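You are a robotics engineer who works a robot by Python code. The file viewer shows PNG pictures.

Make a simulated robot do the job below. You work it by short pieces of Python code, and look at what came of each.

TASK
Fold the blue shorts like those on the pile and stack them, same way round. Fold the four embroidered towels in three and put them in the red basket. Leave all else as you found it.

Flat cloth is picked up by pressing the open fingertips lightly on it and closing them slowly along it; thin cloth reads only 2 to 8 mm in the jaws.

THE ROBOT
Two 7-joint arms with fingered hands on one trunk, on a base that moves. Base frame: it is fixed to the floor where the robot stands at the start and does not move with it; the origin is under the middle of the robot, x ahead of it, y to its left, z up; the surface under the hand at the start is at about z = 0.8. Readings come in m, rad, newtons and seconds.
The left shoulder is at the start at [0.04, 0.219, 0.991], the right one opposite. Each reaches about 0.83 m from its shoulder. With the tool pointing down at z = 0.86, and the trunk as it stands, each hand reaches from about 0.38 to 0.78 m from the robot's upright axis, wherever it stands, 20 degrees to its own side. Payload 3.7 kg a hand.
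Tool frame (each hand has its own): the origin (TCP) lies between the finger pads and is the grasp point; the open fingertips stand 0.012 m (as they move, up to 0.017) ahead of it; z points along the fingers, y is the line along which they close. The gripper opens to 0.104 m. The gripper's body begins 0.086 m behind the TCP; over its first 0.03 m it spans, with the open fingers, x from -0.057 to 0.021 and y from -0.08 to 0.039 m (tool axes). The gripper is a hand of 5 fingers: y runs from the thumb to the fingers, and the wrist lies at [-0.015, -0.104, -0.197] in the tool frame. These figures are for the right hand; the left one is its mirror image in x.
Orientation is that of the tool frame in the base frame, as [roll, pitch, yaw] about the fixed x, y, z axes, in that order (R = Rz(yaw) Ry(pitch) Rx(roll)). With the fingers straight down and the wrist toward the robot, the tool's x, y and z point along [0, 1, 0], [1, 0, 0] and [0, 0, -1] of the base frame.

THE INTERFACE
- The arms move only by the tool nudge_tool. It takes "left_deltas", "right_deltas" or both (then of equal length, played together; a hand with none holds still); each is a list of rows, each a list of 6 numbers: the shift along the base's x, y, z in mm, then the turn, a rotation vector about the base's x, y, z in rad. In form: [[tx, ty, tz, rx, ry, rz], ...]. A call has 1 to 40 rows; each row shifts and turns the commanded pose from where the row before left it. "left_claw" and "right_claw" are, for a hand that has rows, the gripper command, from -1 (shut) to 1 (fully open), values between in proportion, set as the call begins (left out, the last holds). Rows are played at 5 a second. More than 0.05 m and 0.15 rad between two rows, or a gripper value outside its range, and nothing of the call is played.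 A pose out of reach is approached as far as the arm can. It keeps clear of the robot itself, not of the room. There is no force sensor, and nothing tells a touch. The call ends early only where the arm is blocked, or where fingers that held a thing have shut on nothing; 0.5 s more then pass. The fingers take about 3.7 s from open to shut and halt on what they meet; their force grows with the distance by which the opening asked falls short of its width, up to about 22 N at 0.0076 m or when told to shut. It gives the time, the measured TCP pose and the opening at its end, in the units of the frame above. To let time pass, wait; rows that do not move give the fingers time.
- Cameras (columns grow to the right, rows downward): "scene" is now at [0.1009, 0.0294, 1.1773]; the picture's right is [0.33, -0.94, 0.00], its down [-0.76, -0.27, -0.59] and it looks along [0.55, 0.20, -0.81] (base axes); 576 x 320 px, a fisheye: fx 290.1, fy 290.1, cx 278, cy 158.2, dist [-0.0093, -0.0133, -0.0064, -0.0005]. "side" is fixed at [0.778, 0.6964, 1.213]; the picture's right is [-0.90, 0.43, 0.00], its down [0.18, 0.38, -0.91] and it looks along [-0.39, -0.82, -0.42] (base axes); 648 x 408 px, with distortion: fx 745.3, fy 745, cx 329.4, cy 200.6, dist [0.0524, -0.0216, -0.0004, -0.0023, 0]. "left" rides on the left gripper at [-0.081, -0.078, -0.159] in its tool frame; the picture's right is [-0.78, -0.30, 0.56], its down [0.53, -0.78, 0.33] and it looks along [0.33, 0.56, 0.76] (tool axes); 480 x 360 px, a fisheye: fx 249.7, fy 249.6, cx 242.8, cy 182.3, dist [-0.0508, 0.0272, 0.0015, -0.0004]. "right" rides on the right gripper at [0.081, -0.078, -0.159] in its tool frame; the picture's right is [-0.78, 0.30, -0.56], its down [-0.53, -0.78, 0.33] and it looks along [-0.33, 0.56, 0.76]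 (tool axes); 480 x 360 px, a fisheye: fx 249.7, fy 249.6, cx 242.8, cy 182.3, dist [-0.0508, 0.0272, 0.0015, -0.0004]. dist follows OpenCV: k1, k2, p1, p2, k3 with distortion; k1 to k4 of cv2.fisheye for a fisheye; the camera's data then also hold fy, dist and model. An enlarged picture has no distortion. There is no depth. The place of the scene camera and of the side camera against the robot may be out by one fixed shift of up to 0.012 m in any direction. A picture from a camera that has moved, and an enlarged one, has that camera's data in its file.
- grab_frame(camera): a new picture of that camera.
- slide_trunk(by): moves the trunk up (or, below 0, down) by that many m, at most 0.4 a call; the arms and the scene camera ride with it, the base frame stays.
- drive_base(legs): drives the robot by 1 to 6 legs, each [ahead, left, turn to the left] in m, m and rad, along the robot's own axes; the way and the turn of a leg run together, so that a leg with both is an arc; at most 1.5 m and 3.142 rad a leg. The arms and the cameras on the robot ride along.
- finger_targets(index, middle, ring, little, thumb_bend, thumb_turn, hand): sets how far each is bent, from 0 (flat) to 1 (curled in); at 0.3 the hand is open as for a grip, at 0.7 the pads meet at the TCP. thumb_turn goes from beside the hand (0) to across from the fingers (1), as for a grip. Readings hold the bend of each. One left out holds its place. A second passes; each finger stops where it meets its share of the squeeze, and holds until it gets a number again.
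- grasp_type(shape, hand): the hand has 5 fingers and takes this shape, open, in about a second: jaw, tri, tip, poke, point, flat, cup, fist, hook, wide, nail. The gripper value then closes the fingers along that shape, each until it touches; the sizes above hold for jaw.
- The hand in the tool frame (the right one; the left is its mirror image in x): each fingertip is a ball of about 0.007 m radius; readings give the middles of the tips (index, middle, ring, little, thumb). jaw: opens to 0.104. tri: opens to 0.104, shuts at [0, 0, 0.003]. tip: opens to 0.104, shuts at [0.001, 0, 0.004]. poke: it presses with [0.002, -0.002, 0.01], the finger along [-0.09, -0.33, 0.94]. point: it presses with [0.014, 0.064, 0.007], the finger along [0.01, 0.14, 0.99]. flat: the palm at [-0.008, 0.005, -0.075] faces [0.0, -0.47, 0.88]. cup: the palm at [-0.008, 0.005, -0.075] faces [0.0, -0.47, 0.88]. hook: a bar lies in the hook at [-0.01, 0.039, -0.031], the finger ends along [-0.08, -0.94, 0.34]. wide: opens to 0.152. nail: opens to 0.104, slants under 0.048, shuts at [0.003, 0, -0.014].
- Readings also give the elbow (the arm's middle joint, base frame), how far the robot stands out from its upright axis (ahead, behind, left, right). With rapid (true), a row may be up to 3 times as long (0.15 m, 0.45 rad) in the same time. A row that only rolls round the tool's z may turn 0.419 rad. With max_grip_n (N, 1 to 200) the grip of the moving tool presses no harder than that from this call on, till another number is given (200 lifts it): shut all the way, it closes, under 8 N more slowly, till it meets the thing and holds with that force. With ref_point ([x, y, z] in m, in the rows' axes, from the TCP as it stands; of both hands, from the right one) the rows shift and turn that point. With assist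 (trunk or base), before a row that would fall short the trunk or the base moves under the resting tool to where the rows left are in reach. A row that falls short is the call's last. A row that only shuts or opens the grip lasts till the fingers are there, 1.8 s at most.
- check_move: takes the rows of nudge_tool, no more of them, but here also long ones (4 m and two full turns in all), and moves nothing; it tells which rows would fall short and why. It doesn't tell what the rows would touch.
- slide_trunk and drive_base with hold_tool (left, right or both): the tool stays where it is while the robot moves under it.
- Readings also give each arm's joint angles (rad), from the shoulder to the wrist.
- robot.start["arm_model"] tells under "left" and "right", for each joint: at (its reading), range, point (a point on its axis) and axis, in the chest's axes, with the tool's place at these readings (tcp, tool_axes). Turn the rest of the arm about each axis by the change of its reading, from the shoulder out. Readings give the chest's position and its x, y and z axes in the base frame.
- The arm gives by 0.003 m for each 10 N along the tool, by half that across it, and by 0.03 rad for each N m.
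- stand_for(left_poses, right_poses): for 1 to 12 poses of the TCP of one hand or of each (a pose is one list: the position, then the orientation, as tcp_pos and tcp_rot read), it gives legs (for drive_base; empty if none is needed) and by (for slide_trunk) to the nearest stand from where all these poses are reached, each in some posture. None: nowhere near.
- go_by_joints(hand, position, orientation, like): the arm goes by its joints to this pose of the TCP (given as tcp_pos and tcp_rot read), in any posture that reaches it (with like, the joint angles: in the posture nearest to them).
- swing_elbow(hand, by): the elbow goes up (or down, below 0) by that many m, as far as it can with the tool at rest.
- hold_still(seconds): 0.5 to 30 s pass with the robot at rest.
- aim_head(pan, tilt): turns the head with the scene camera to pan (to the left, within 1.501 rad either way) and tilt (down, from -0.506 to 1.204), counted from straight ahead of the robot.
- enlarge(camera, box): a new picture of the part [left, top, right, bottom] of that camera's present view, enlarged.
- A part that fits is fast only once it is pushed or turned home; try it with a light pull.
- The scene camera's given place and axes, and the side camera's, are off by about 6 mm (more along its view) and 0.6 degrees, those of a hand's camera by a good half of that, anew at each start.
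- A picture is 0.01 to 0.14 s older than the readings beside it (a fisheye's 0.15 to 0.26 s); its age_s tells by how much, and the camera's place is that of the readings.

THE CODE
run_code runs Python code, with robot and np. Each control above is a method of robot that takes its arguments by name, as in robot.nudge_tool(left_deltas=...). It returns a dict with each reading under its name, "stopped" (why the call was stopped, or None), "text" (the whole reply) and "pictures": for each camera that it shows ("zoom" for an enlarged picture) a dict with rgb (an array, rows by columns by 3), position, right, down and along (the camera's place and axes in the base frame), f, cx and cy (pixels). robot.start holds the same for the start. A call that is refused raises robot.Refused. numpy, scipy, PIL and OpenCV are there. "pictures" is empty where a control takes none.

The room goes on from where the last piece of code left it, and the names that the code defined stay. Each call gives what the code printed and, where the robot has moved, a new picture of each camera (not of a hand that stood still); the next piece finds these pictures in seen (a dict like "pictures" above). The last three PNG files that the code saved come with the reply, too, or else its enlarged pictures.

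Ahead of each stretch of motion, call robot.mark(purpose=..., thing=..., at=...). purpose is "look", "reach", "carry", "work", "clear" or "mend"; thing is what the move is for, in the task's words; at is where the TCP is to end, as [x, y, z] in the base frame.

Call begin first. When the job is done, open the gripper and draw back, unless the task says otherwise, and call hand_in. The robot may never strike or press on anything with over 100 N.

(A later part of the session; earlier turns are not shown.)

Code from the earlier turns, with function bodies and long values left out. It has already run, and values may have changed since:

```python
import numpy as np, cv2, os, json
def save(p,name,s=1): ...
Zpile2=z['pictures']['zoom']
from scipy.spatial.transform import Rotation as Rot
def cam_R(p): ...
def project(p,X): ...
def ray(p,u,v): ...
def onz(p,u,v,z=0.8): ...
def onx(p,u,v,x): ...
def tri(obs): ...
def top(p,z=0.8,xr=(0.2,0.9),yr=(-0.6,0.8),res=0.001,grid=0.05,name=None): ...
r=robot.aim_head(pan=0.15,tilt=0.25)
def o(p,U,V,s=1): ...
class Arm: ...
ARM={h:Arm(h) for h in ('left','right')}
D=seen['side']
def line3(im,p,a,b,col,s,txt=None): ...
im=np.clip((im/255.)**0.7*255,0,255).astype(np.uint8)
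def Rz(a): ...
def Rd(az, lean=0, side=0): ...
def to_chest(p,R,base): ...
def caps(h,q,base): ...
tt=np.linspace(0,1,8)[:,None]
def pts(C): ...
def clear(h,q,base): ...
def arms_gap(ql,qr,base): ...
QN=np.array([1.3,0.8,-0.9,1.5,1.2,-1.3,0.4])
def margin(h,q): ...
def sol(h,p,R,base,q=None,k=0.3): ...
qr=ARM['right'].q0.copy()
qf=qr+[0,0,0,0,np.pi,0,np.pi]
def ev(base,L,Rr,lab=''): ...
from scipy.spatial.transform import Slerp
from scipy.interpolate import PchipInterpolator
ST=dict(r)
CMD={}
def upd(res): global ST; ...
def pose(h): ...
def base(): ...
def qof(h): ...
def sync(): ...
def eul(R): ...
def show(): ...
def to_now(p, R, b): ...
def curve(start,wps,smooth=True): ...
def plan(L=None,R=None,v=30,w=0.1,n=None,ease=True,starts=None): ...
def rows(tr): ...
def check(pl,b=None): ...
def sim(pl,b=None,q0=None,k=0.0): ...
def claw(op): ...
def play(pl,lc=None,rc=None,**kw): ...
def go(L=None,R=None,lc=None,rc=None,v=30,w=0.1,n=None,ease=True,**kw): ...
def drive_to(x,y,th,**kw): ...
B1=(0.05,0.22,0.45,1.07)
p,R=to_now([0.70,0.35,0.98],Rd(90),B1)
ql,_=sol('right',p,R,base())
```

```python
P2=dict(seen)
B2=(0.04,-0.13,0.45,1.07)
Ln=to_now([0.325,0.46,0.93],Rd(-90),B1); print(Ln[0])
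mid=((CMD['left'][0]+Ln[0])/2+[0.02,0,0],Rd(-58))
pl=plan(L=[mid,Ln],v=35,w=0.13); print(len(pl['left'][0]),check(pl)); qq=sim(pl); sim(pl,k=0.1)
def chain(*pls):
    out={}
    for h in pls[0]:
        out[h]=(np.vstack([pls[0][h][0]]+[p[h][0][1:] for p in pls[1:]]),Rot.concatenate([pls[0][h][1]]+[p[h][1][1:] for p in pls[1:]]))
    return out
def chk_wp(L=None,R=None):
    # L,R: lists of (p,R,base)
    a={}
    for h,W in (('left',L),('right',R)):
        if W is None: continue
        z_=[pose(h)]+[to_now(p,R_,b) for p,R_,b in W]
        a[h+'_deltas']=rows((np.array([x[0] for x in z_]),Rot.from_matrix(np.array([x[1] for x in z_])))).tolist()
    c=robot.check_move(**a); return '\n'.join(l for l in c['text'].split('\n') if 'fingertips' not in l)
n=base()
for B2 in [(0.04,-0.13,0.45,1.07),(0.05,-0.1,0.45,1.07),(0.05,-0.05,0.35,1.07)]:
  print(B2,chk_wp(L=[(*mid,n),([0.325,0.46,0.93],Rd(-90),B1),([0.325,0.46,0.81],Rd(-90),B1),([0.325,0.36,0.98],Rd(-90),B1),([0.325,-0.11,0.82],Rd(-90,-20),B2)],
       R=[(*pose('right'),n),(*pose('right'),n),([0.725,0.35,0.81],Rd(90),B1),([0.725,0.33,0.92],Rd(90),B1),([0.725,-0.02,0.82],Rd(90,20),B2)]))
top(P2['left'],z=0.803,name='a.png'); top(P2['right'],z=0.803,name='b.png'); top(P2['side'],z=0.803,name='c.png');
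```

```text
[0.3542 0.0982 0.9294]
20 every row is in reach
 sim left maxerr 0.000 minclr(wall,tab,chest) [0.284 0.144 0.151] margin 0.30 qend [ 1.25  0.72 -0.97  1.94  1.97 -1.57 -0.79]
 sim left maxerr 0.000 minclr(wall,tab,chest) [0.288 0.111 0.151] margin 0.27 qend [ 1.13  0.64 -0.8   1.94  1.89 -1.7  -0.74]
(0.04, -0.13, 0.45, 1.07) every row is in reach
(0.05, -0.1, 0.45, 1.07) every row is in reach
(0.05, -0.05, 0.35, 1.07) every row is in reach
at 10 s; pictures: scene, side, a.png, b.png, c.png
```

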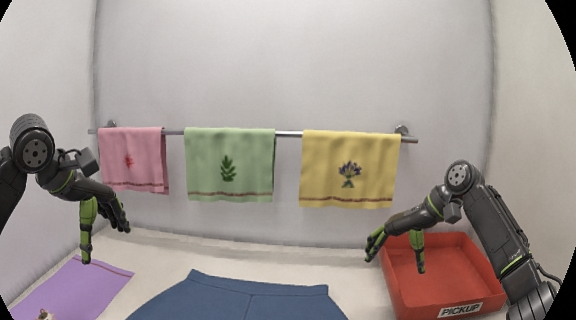

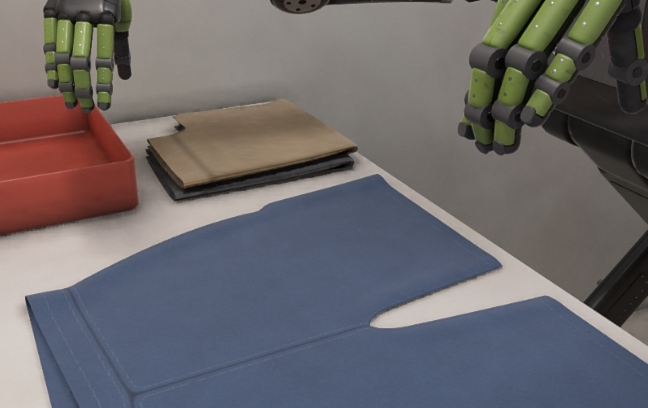

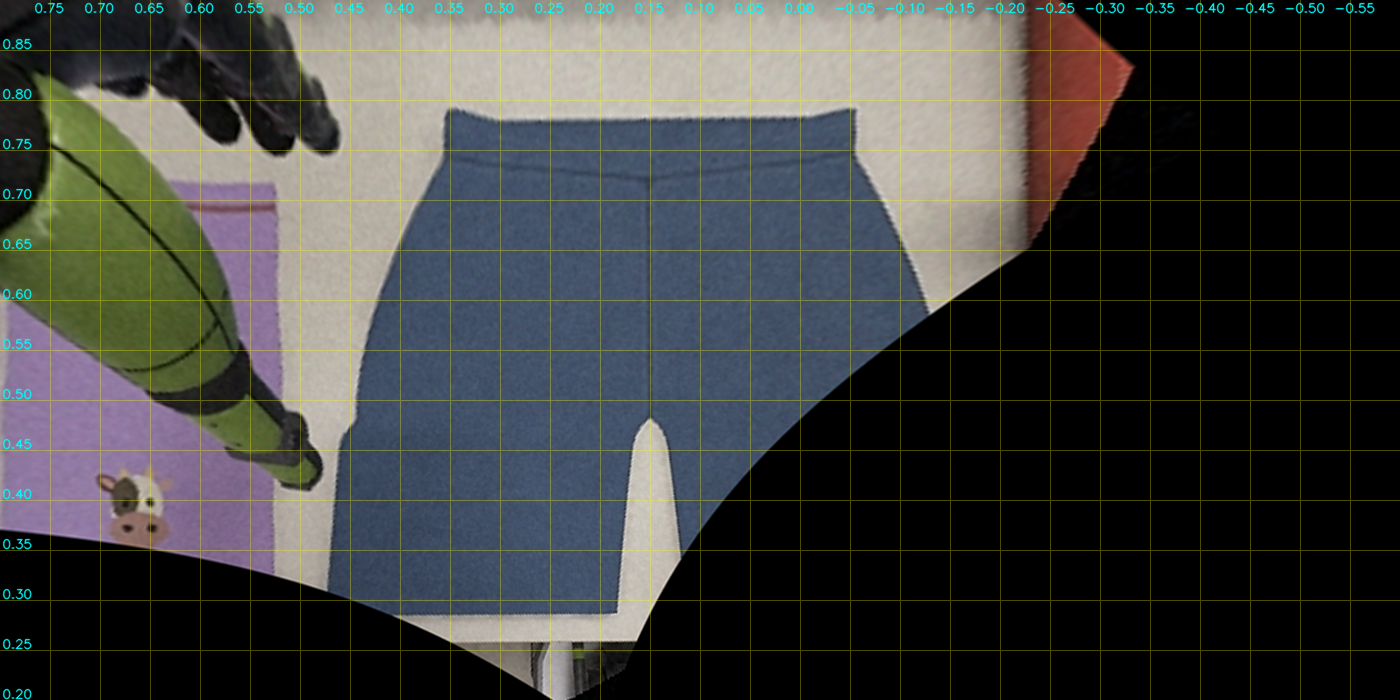

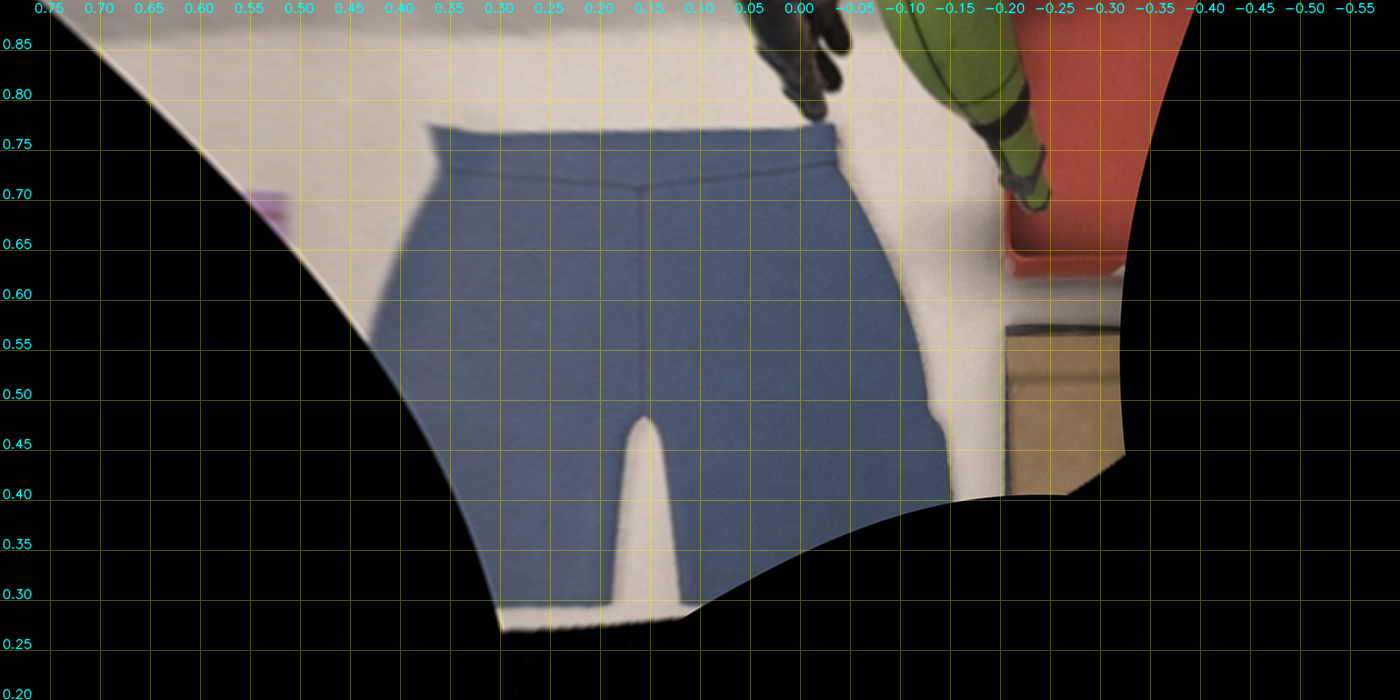

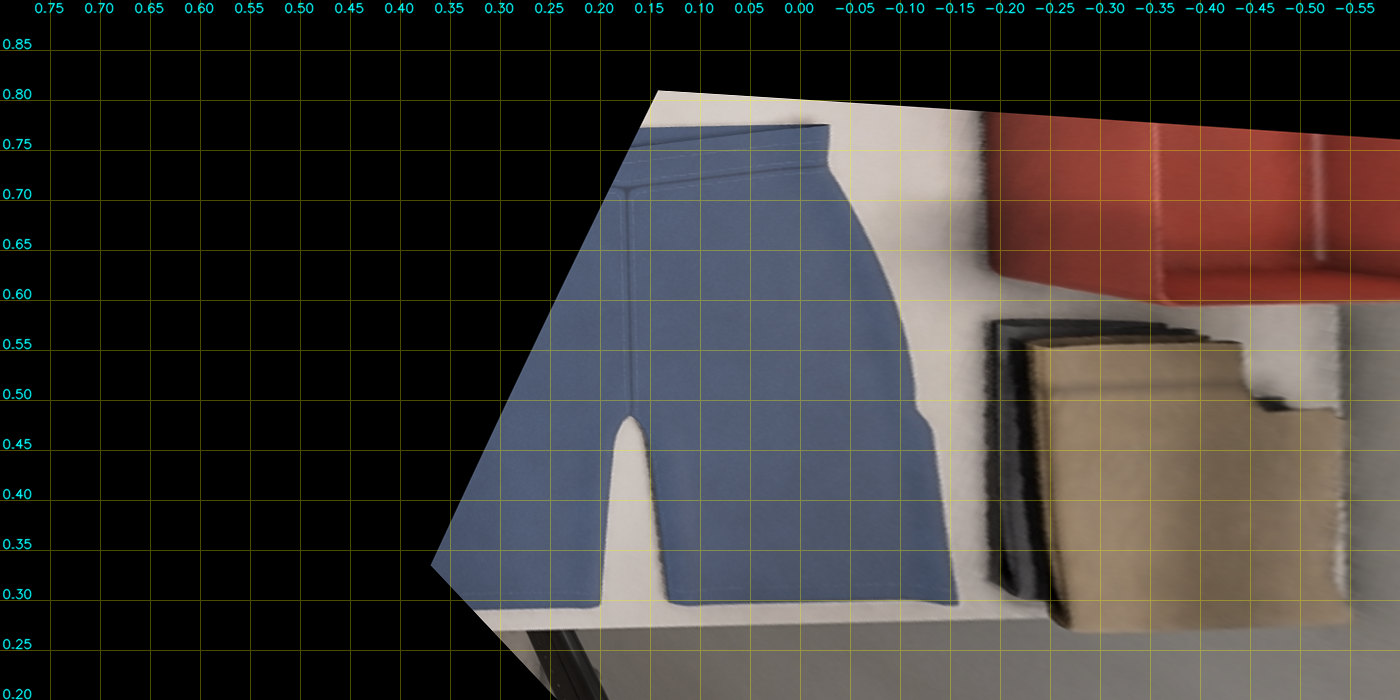

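```python
robot.mark(purpose='reach',thing='blue shorts',at=[0.325,0.46,0.93])
Rn=to_now([0.715,0.345,0.93],Rd(90),B1)
pl=plan(L=[mid,Ln],R=[((CMD['right'][0]+Rn[0])/2,Rn[1]),Rn],v=35,w=0.13)
play(pl,lc=0.045,rc=0.045); show()
print(ST['left_fingertips'],ST['left_bend'])
drive_to(*B1[:3]); show()
upd(robot.aim_head(pan=-0.15,tilt=0.85));
```

```text
MSG ["left joints allow a turn about the tool's z of: [2.443, -4.189]", "right joints allow a turn about the tool's z of: [2.443, -0.175]"]
t 14.5 base [0.003 0.    0.002 1.07 ] out [0.73, 0.39, 0.49, 0.38]
left [0.3528 0.0969 0.9312] cmd-d [-1.4 -1.3  1.8] az -115 z [ 0. -0. -1.] open 0.0444 q [ 1.24  0.72 -0.95  1.96  1.96 -1.57 -0.76] elb [0.2799, 0.416, 1.002] clr [0.374 0.143 0.146]
right [ 0.6564 -0.1748  0.9294] cmd-d [ 0.5 -0.4  0. ] az 65 z [-0.  0. -1.] open 0.0451 q [ 1.44  0.34 -0.79  0.68  1.41 -1.5  -0.88] elb [0.343, -0.3109, 1.0449] clr [0.194 0.185 0.165]
[[-0.0066, 0.0294, 0.0037], [0.0109, 0.029, 0.0036], [0.0267, 0.0296, -0.0005], [0.0417, 0.0314, -0.0133], [0.0, -0.0305, 0.0032]] [0.53, 0.53, 0.52, 0.53, 0.53, 1.0]
t 16.8 base [0.054 0.222 0.442 1.07 ] out [0.73, 0.39, 0.49, 0.38]
left [0.3288 0.4597 0.9313] cmd-d [0. 0. 0.] az -90 z [ 0.   -0.01 -1.  ] open 0.0444 q [ 1.24  0.72 -0.95  1.95  1.96 -1.58 -0.77] elb [0.126, 0.7159, 1.0022] clr [0.074 0.199 0.148]
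right [0.7193 0.3435 0.9293] cmd-d [0. 0. 0.] az 90 z [-0.  0. -1.] open 0.0451 q [ 1.44  0.34 -0.79  0.68  1.41 -1.5  -0.88] elb [0.4939, 0.0861, 1.0451] clr [0.167 0.185 0.165]
at 18 s; pictures: scene, right, left, side
```

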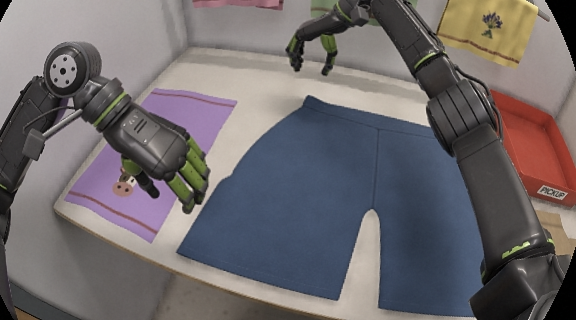

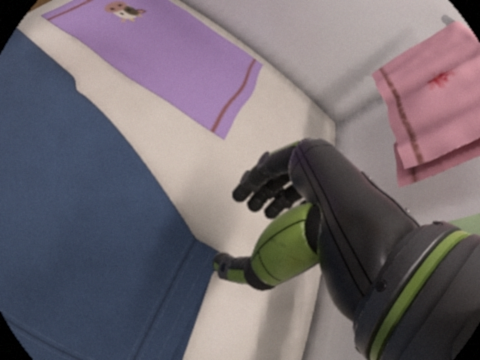

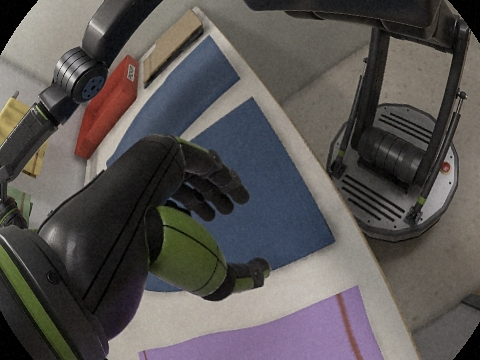

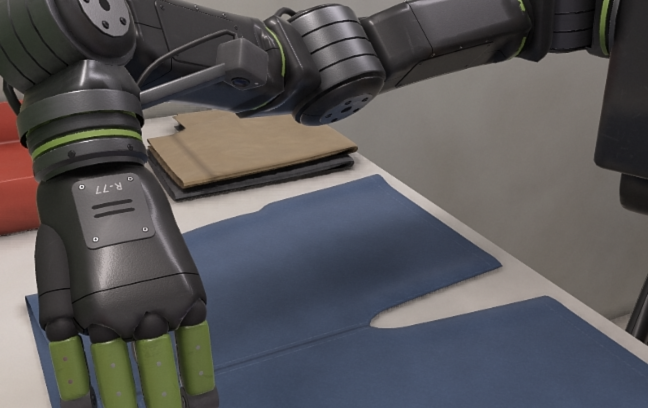

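```python
P3=dict(seen)
top(P3['left'],z=0.804,xr=(0.2,0.62),yr=(0.1,0.62),res=0.0005,name='a.png'); top(P3['right'],z=0.808,xr=(0.5,0.86),yr=(0.1,0.62),res=0.0005,name='b.png'); top(P3['scene'],z=0.803,name='c.png');
```

```text
at 18 s; pictures: a.png, b.png, c.png
```

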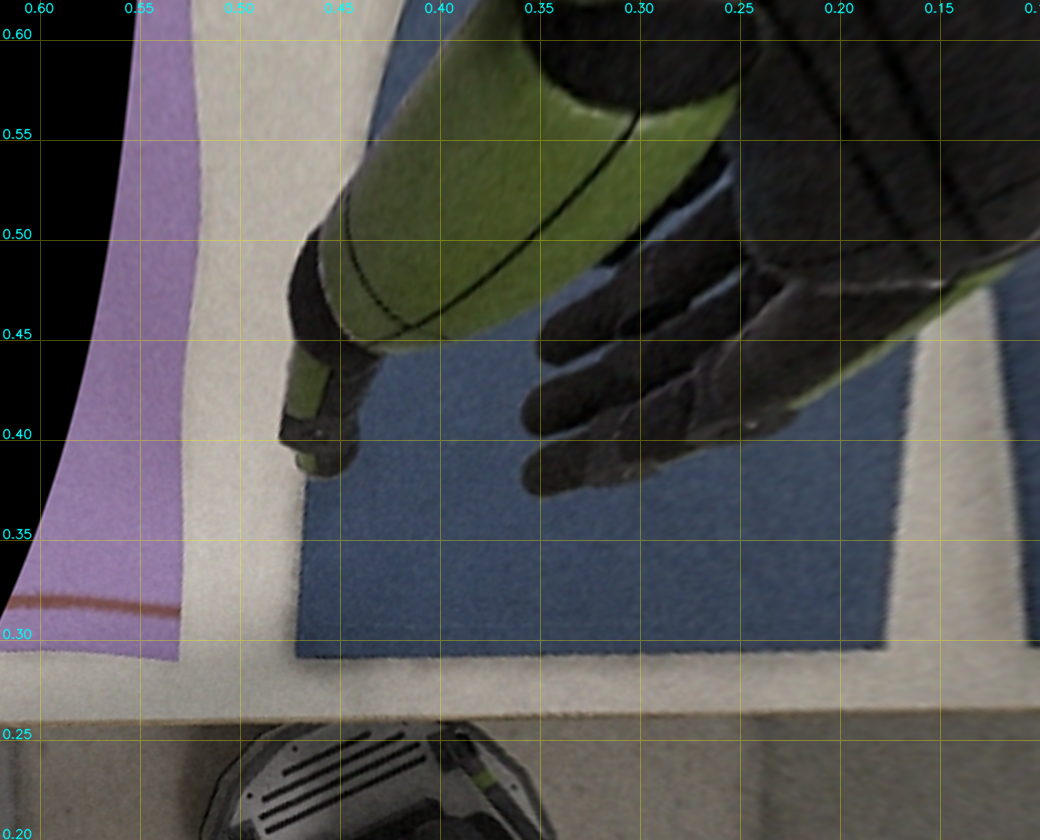

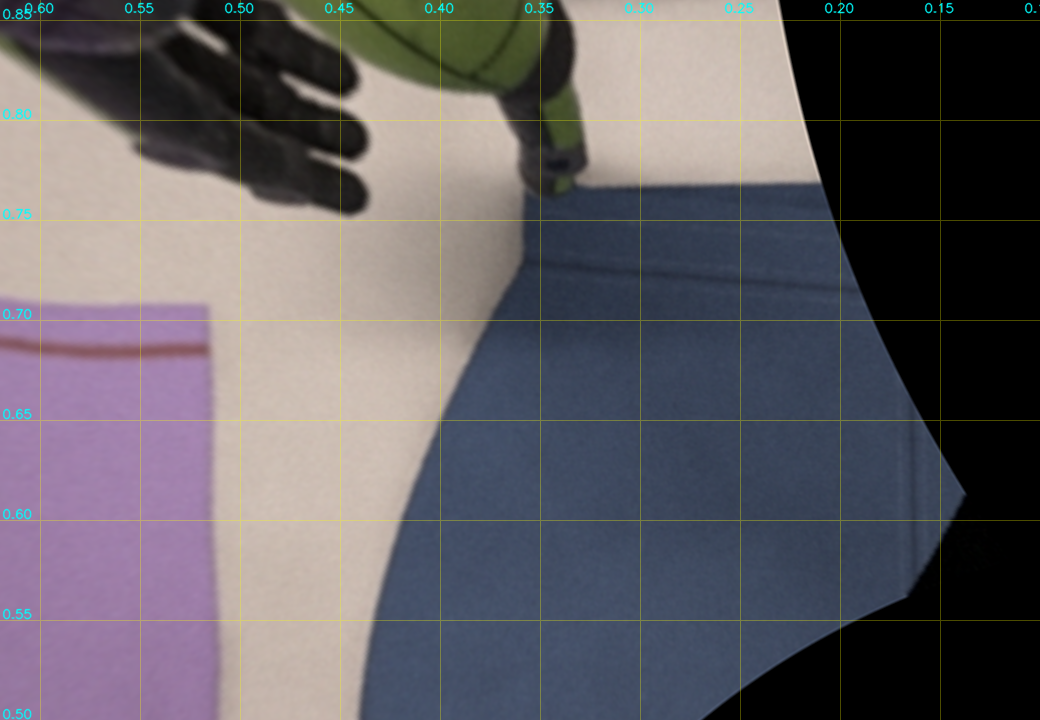

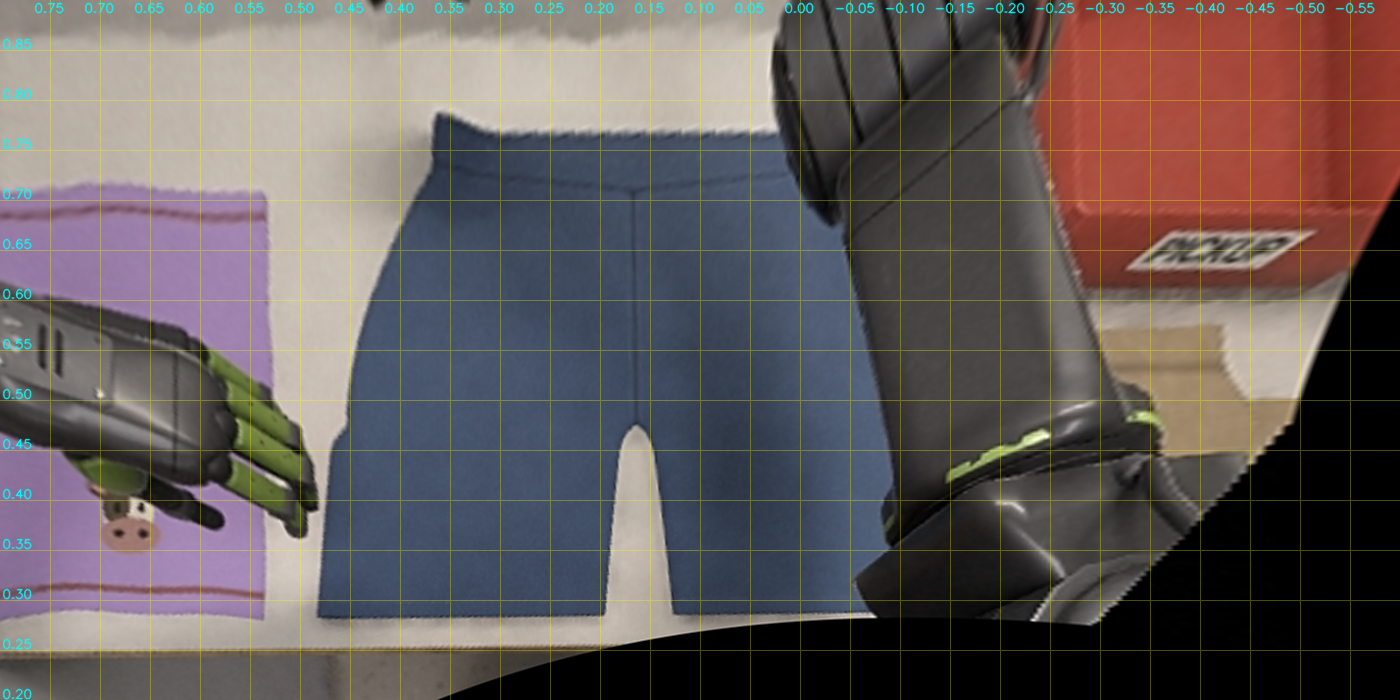

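```python
robot.mark(purpose='reach',thing='blue shorts',at=[0.322,0.443,0.812])
pl=plan(L=[([0.322,0.443,0.835],Rd(-90))],R=[([0.727,0.328,0.835],Rd(90))],v=25); print(check(pl)); play(pl); show()
P4={k:robot.grab_frame(camera=k)['pictures'][k] for k in ('left','right')}
def tips(h):
    p,R=pose(h); return p+np.array(ST[h+'_fingertips'])@R.T
def overlay(h,pic,s=3):
    im=cv2.resize(pic['rgb'],None,fx=s,fy=s,interpolation=cv2.INTER_CUBIC); im=np.clip((im/255.)**0.7*255,0,255).astype(np.uint8)
    for t in tips(h):
        u=(project(pic,t)+.5)*s-.5; cv2.circle(im,tuple(u.astype(int)),3,(255,0,0),-1)
        u=(project(pic,[t[0],t[1],0.803])+.5)*s-.5; cv2.circle(im,tuple(u.astype(int)),3,(255,255,0),-1)
    return im
save(overlay('left',P4['left']),'a.png'); save(overlay('right',P4['right']),'b.png')
```

```text
every row is in reach
MSG ["left joints allow a turn about the tool's z of: [2.793, -1.571]", "right joints allow a turn about the tool's z of: [2.618, -0.175]"]
t 19.6 base [0.054 0.222 0.442 1.07 ] out [0.73, 0.39, 0.5, 0.39]
left [0.3214 0.4426 0.8344] cmd-d [-0.6 -0.4 -0.6] az -90 z [-0.  0. -1.] open 0.0444 q [ 1.04  0.74 -1.04  2.01  1.76 -1.44 -0.84] elb [0.1054, 0.7099, 0.9542] clr [0.081 0.101 0.13 ]
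right [0.7268 0.3278 0.8342] cmd-d [-0.2 -0.2 -0.8] az 90 z [-0.  0. -1.] open 0.0451 q [ 1.27  0.36 -0.77  0.68  1.39 -1.38 -1.  ] elb [0.4881, 0.076, 0.996] clr [0.163 0.102 0.164]
at 20 s; pictures: scene, right, left, side, a.png, b.png
```

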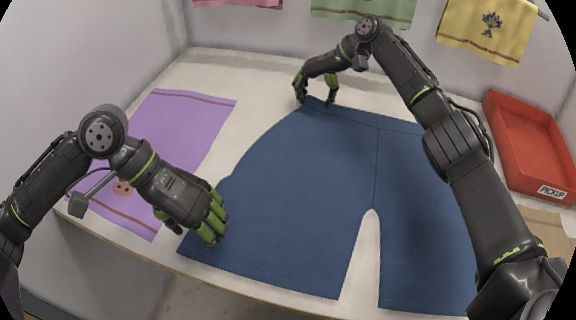

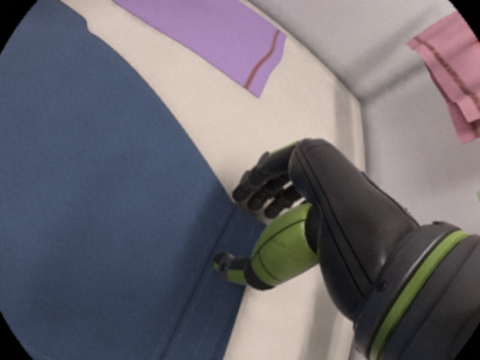

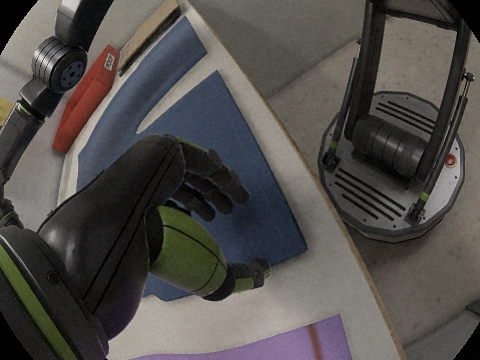

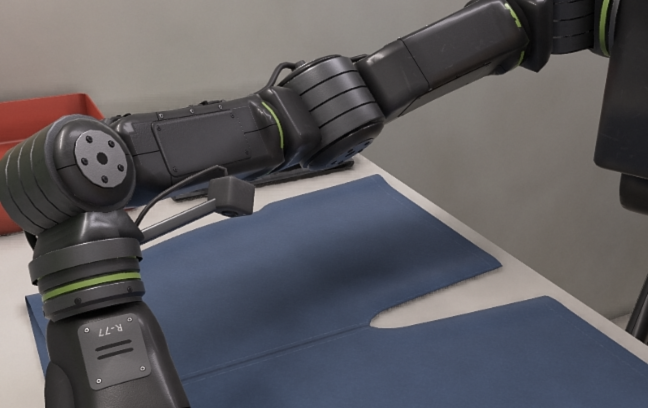

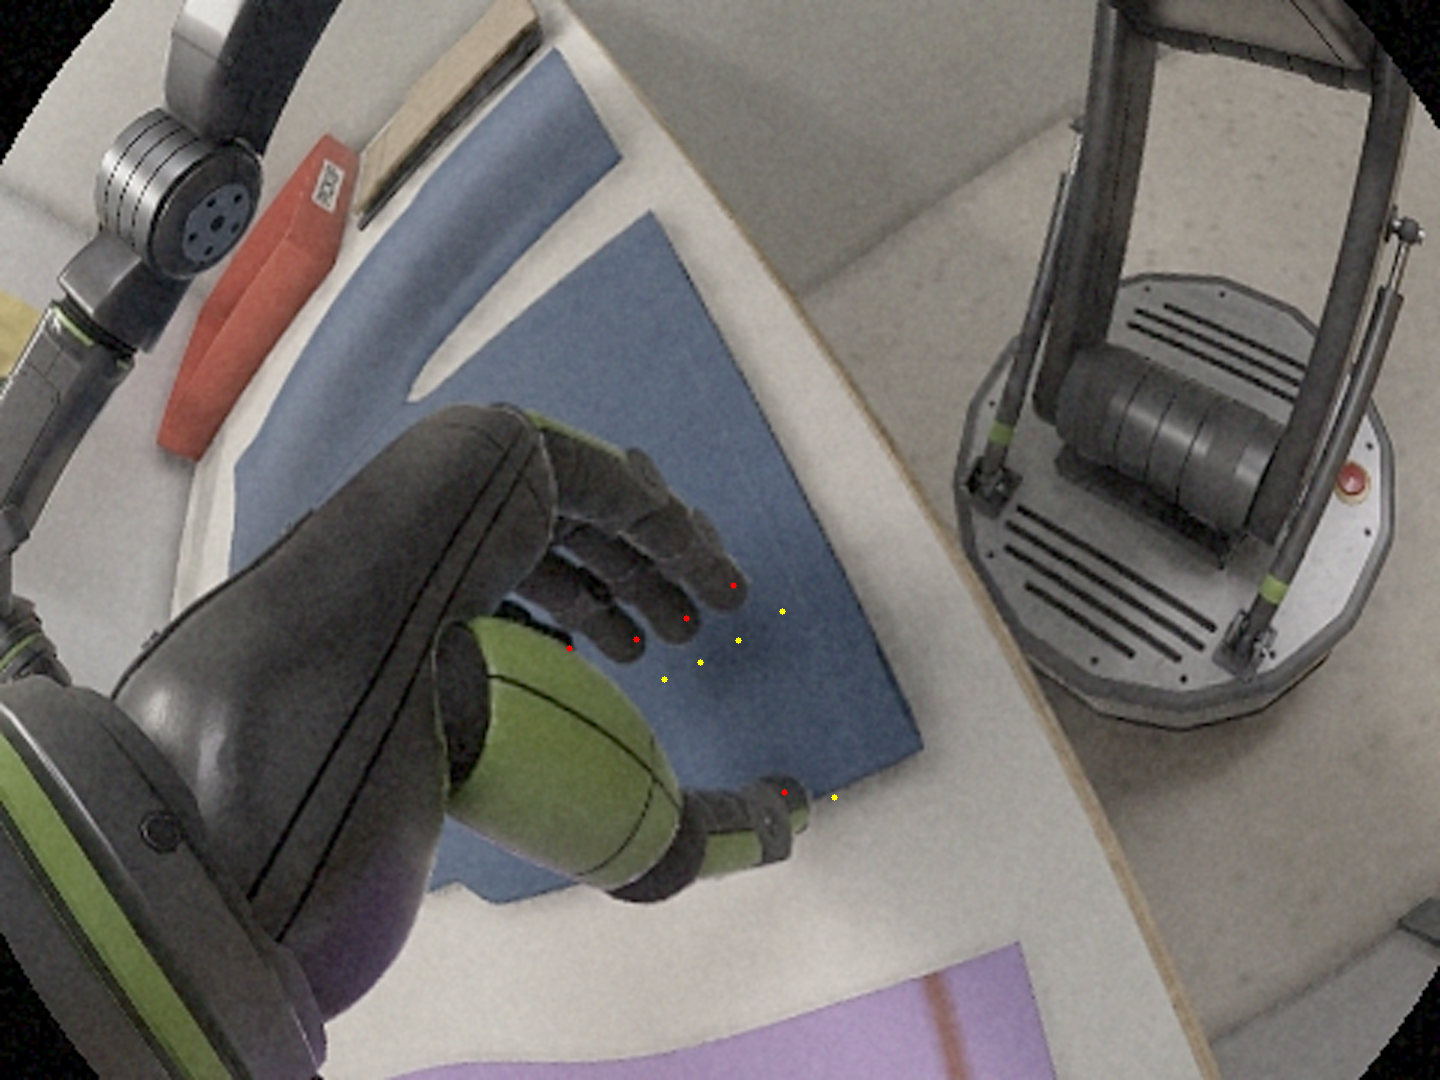

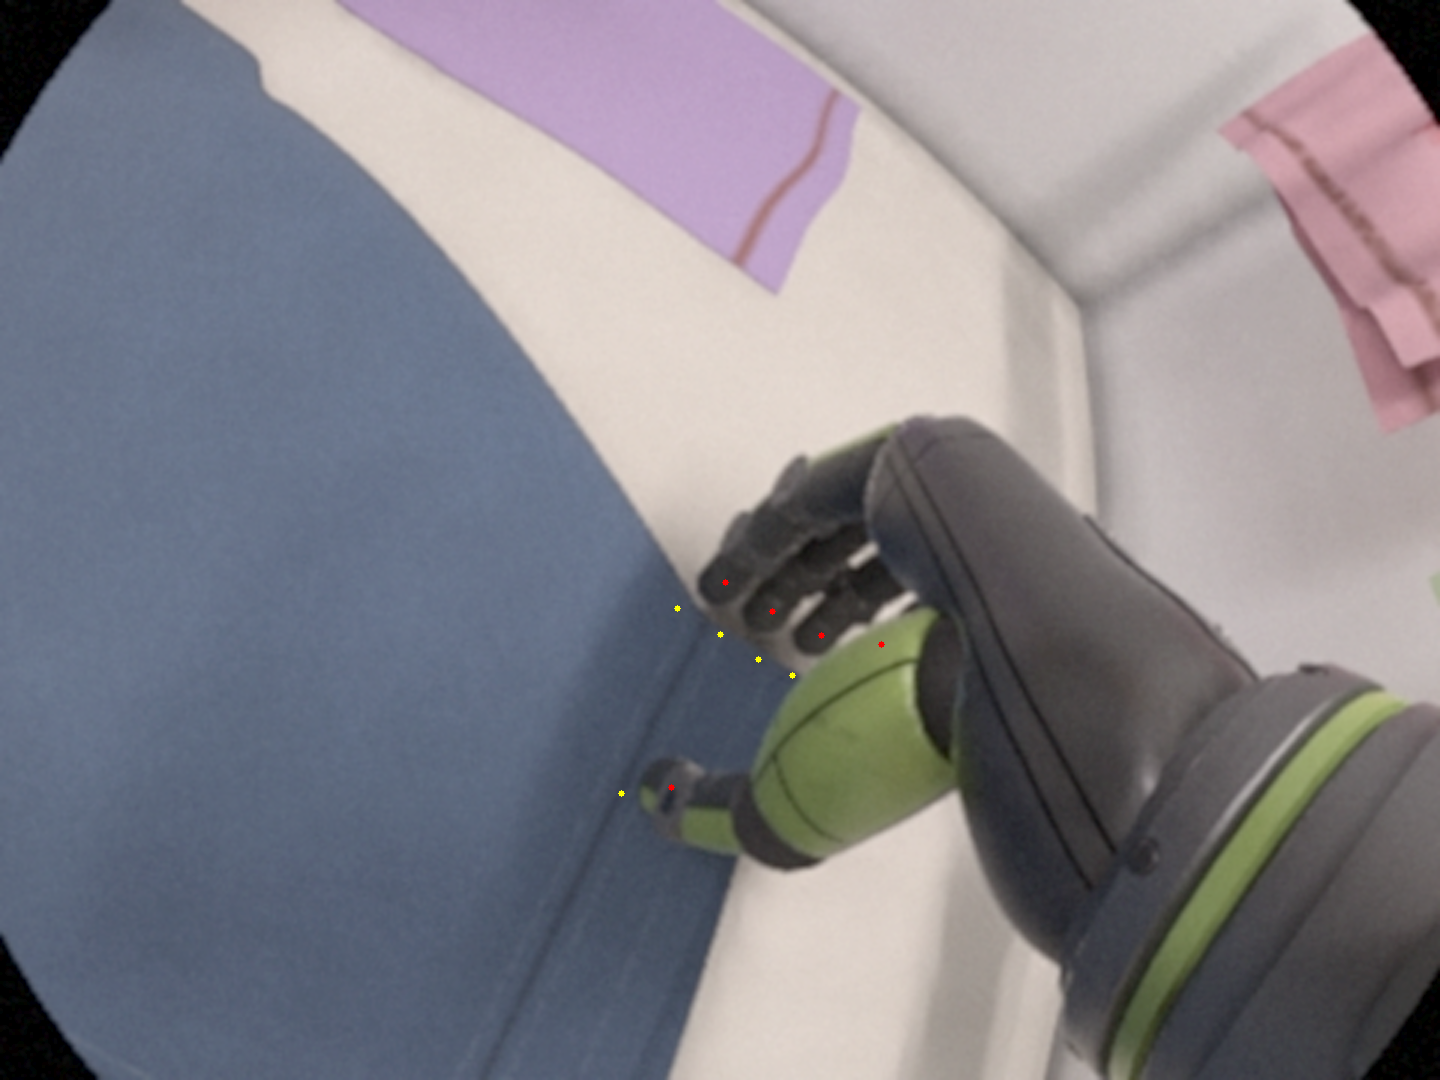

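```python
print(tri([o(P3['left'],358,286),o(P4['left'],1019,941,3)]), tri([o(P3['left'],335,242),o(P4['left'],923,747,3)]), tri([o(P3['right'],224.5,139),o(P4['right'],778,295,3)]))
def st():
    print('t',ST['time_s'],*[f"{h} z {pose(h)[0][2]:.4f} d {np.round((pose(h)[0]-CMD[h][0])*1000,1)} rot {np.round(Rot.from_matrix(pose(h)[1]@CMD[h][1].T).as_rotvec(),3)} op {ST[h+'_opening']} tipz {[t[2] for t in ST[h+'_fingertips']]}\n" for h in ('left','right')])
_play=play
def play(pl,lc=None,rc=None,**kw):
    RW={h:rows(tr) for h,tr in pl.items()}; N=len(next(iter(RW.values())))
    for i in range(0,N,40):
        a={h+'_deltas':x[i:i+40].tolist() for h,x in RW.items()}
        if i==0:
            if lc is not None: a['left_claw']=claw(lc)
            if rc is not None: a['right_claw']=claw(rc)
        res=upd(robot.nudge_tool(**a,**kw)); j=min(i+40,N)
        for h,(P,Rs) in pl.items(): CMD[h]=(P[j].copy(),Rs[j].as_matrix())
        ex=[l for l in res['text'].split('\n') if not any(l.startswith(k) for k in ('time_s','left_','right_','trunk travel','robot x','stands out','chest','head pan')) and 'joints allow' not in l]
        if ex: print('MSG',ex)
        if res.get('stopped') or any(np.linalg.norm(pose(h)[0]-CMD[h][0])>0.02 for h in pl):
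            show(); sync(); raise RuntimeError('move ended short')
    return res
def at(h,x=None,y=None,z=None,d=(0,0,0),R=None):
    p=CMD[h][0].copy()
    for i,v in enumerate((x,y,z)):
        if v is not None: p[i]=v
    return (p+np.array(d),CMD[h][1] if R is None else R)
go(L=[at('left',y=0.441,z=0.818)],R=[at('right',z=0.818)],n=2); st()
go(L=[at('left',z=0.814)],R=[at('right',z=0.814)],n=1); st()
```

```text
(array([0.2915, 0.5326, 0.7916]), [0.0006, 0.0006]) (array([0.2915, 0.4733, 0.8058]), [0.0006, 0.0006]) (array([0.7125, 0.5306, 0.7939]), [0.0004, 0.0004])
t 20.4 left z 0.8180 d [-0.4 -0.4  0. ] rot [ 0.004  0.003 -0.   ] op 0.0444 tipz [0.0037, 0.0036, -0.0005, -0.0133, 0.0032]
 right z 0.8178 d [ 0.1  0.1 -0.2] rot [ 0.002  0.004 -0.004] op 0.0451 tipz [0.004, 0.0042, -0.0001, -0.0114, 0.0027]

t 20.9 left z 0.8156 d [-0.5 -0.9  1.6] rot [-0.001  0.002  0.   ] op 0.0444 tipz [0.0037, 0.0036, -0.0005, -0.0133, 0.0032]
 right z 0.8142 d [-0.9  0.   0.2] rot [ 0.004  0.004 -0.004] op 0.0451 tipz [0.004, 0.0042, -0.0001, -0.0114, 0.0027]
at 21 s; pictures: scene, right, left, side
```

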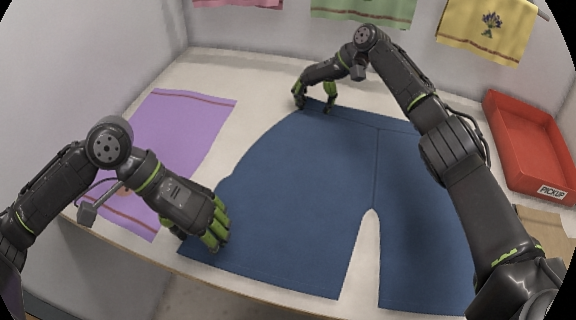

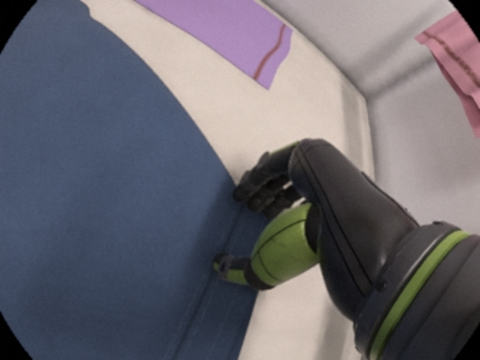

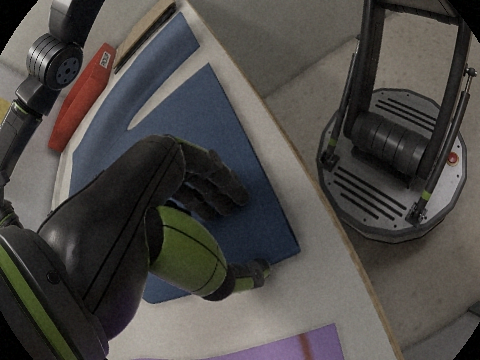

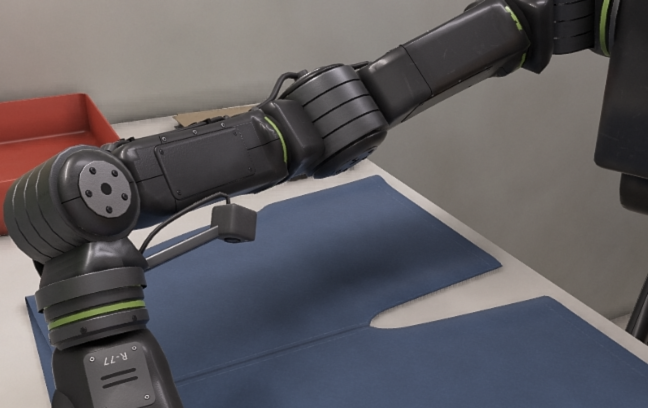

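```python
go(L=[at('left',z=0.810)],R=[at('right',z=0.810)],n=1); st()
def err(h): return pose(h)[0][2]-CMD[h][0][2]
W={h:[at(h,z=0.807)] if err(h)<0.003 else [at(h)] for h in ('left','right')}
go(L=W['left'],R=W['right'],n=1); st(); print(ST['left_bend'],ST['right_bend'])
z=robot.enlarge(camera='left',box=[180,150,320,290]); save(z['pictures']['zoom'],'a.png',1.5)
z=robot.enlarge(camera='right',box=[180,150,320,290]); save(z['pictures']['zoom'],'b.png',1.5)
```

```text
t 21.6 left z 0.8148 d [-0.3 -1.1  4.8] rot [-0.007 -0.001 -0.   ] op 0.0448 tipz [0.0037, 0.0027, -0.0005, -0.0133, 0.0032]
 right z 0.8137 d [-0.8  0.5  3.7] rot [ 0.002 -0.    -0.004] op 0.0437 tipz [0.004, 0.0036, -0.0001, -0.0114, 0.004]

t 22.3 left z 0.8151 d [-0.4 -0.7  5.1] rot [-0.011  0.    -0.002] op 0.0444 tipz [0.0037, 0.0047, -0.0005, -0.0133, 0.0032]
 right z 0.8132 d [-0.7  0.3  3.2] rot [ 0.002 -0.    -0.004] op 0.0451 tipz [0.004, 0.0036, -0.0001, -0.0114, 0.0029]

[0.53, 0.53, 0.52, 0.53, 0.53, 1.0] [0.53, 0.53, 0.53, 0.52, 0.52, 1.0]
at 22 s; pictures: scene, side, a.png, b.png
```

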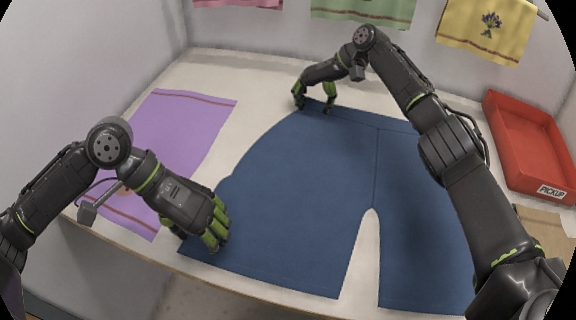

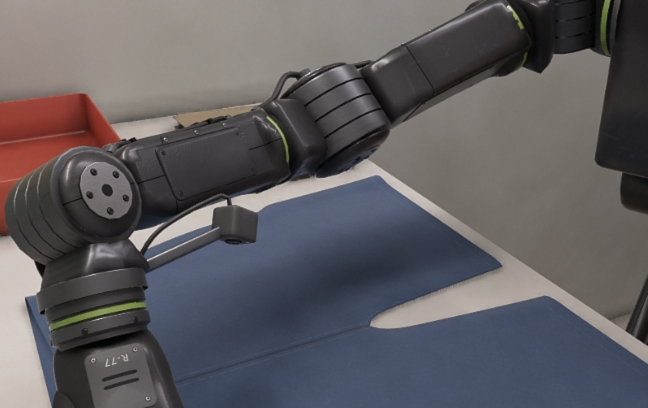

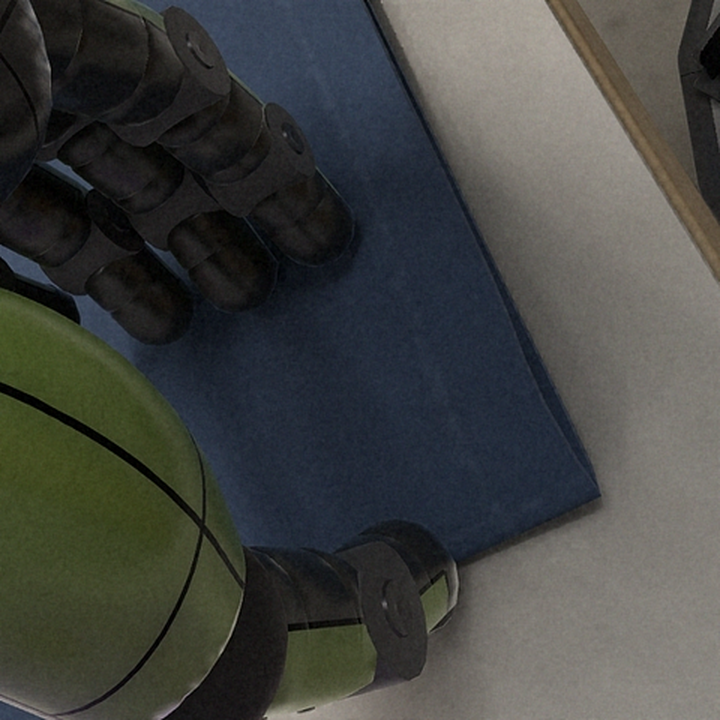

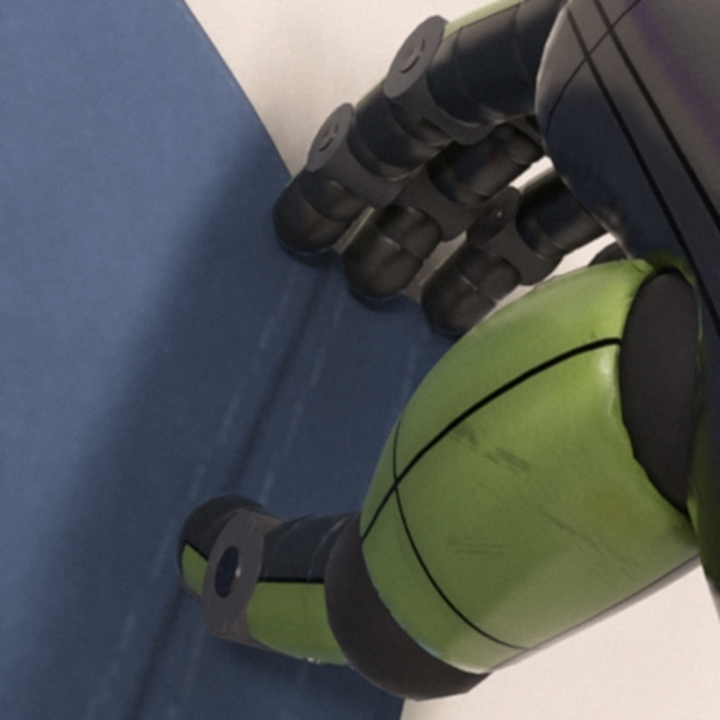

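```python
go(L=[at('left',z=0.8115)],R=[at('right',z=0.8105)],n=10,lc=0,rc=0,ease=False); st(); print(ST['left_bend'],ST['right_bend'],ST['left_fingertips'],ST['right_fingertips'])
def zz(box=(170,140,330,300),s=1.5,g=0.7):
    ims=[robot.enlarge(camera=h,box=list(box))['pictures']['zoom']['rgb'] for h in ('left','right')]
    im=np.hstack(ims); im=np.clip((im/255.)**g*255,0,255).astype(np.uint8); save(im,'a.png',s)
zz()
```

```text
t 26.6 left z 0.8152 d [ 0.9 -1.7  3.7] rot [-0.005 -0.002  0.004] op 0.0059 tipz [0.0043, 0.003, 0.0001, -0.0111, 0.001]
 right z 0.8132 d [-0.7  0.2  2.7] rot [ 0.004  0.002 -0.004] op 0.0 tipz [0.0034, 0.0021, 0.001, -0.0119, 0.0021]

[0.63, 0.66, 0.69, 0.68, 0.7, 1.0] [0.71, 0.72, 0.72, 0.72, 0.62, 1.0] [[-0.0069, 0.0174, 0.0043], [0.0101, 0.0142, 0.003], [0.0267, 0.0097, 0.0001], [0.0432, 0.0118, -0.0111], [-0.0004, 0.0009, 0.001]] [[0.0058, 0.0004, 0.0034], [-0.0106, -0.0011, 0.0021], [-0.0281, -0.0002, 0.001], [-0.0429, 0.0027, -0.0119], [0.0011, -0.0161, 0.0021]]
at 27 s; pictures: scene, right, left, side, a.png
```

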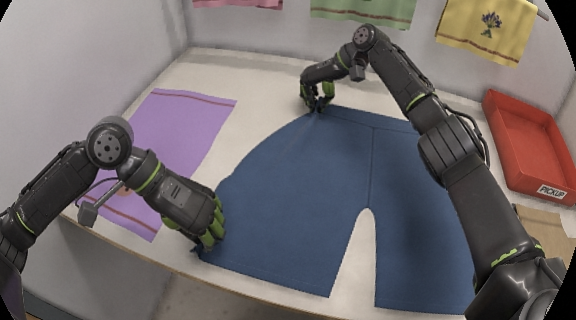

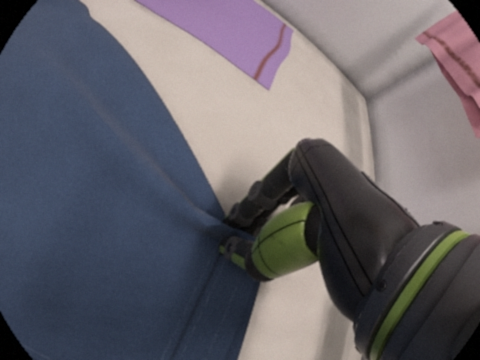

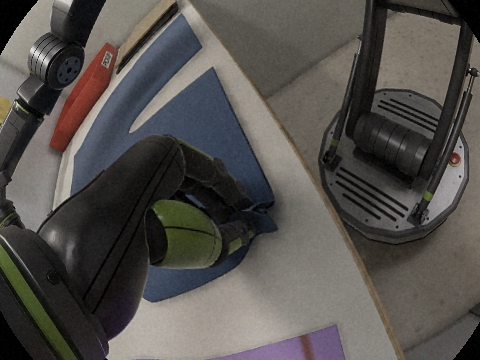

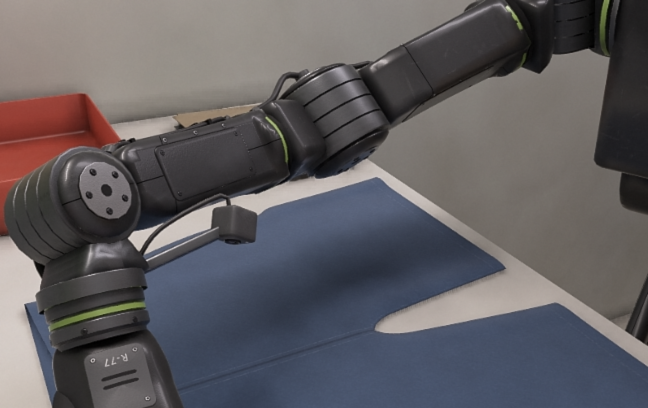

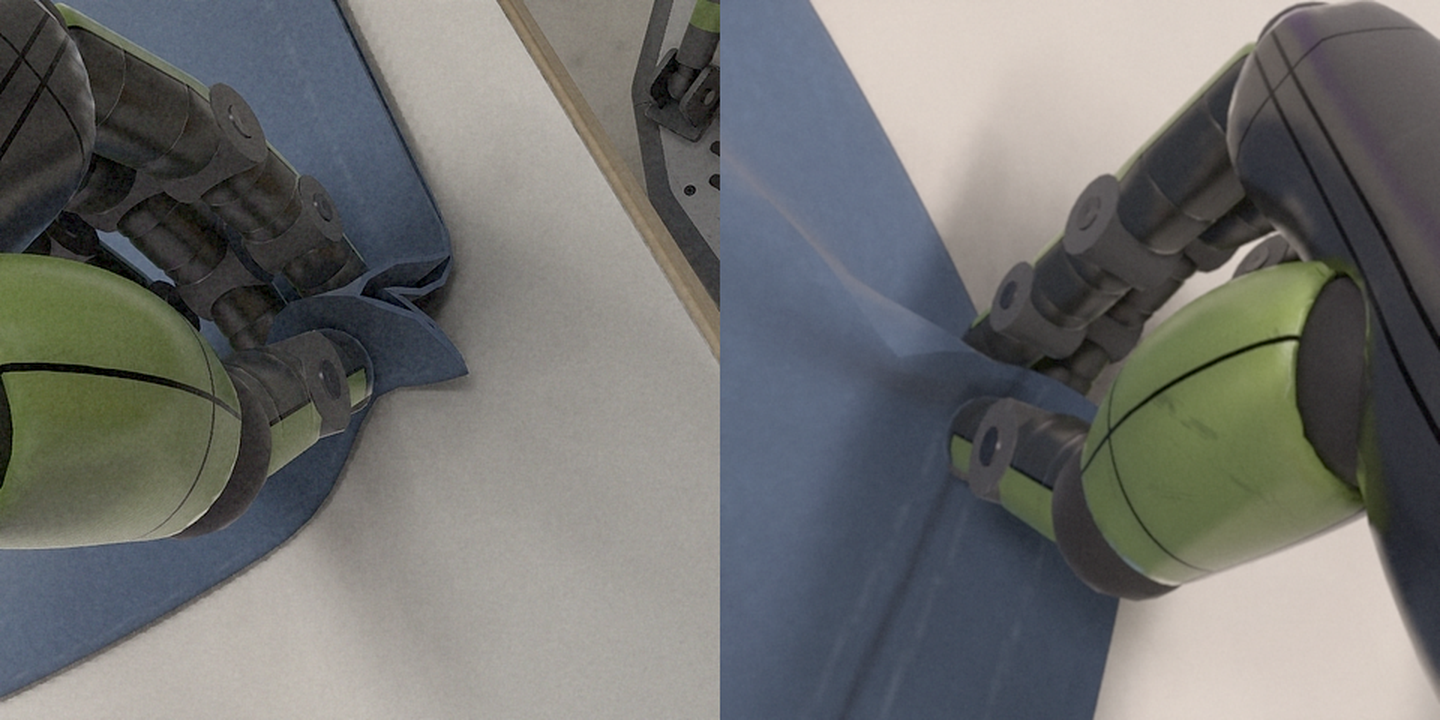

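```python
P5=dict(seen)
top(P5['scene'],z=0.803,name='a.png')
b0=base()
for dy in (0.26,0.28,0.30):
  B2=(b0[0],b0[1]-dy,b0[2],b0[3])
  print(dy,chk_wp(L=[([0.322,0.40,0.90],Rd(-90),b0),([0.322,0.315,0.98],Rd(-90),b0),([0.322,-0.04,0.93],Rd(-90,-15),B2),([0.322,-0.10,0.83],Rd(-90,-25),B2)],
       R=[([0.727,0.32,0.85],Rd(90),b0),([0.727,0.30,0.88],Rd(90),b0),([0.727,0.02,0.87],Rd(90,15),B2),([0.727,0.01,0.83],Rd(90,25),B2)]))
  ev(B2,([0.322,-0.10,0.83],Rd(-90,-25)),([0.727,0.01,0.83],Rd(90,25)))
```

```text
0.26 every row is in reach
 [ 0.05 -0.04  0.44  1.07] err 0.000 0.000 gap 0.037 L [ 1.3 -0.3 -1.5  1.7  1.4 -1.6 -0.1] [ 0.38  0.1  -0.02] R [ 1.   0.6 -0.5  0.8  1.7 -1.3 -1.3] [0.17 0.07 0.19]
0.28 every row is in reach
 [ 0.05 -0.06  0.44  1.07] err 0.000 0.000 gap 0.049 L [ 1.3 -0.2 -1.5  1.8  1.4 -1.6 -0.1] [ 0.38  0.1  -0.02] R [ 1.   0.5 -0.5  0.8  1.7 -1.3 -1.2] [0.17 0.07 0.18]
0.3 every row is in reach
 [ 0.05 -0.08  0.44  1.07] err 0.000 0.000 gap 0.060 L [ 1.3 -0.2 -1.4  1.8  1.4 -1.6 -0.1] [ 0.38  0.1  -0.01] R [ 1.   0.5 -0.5  0.8  1.7 -1.3 -1.2] [0.17 0.07 0.17]
at 27 s; pictures: scene, side, a.png
```

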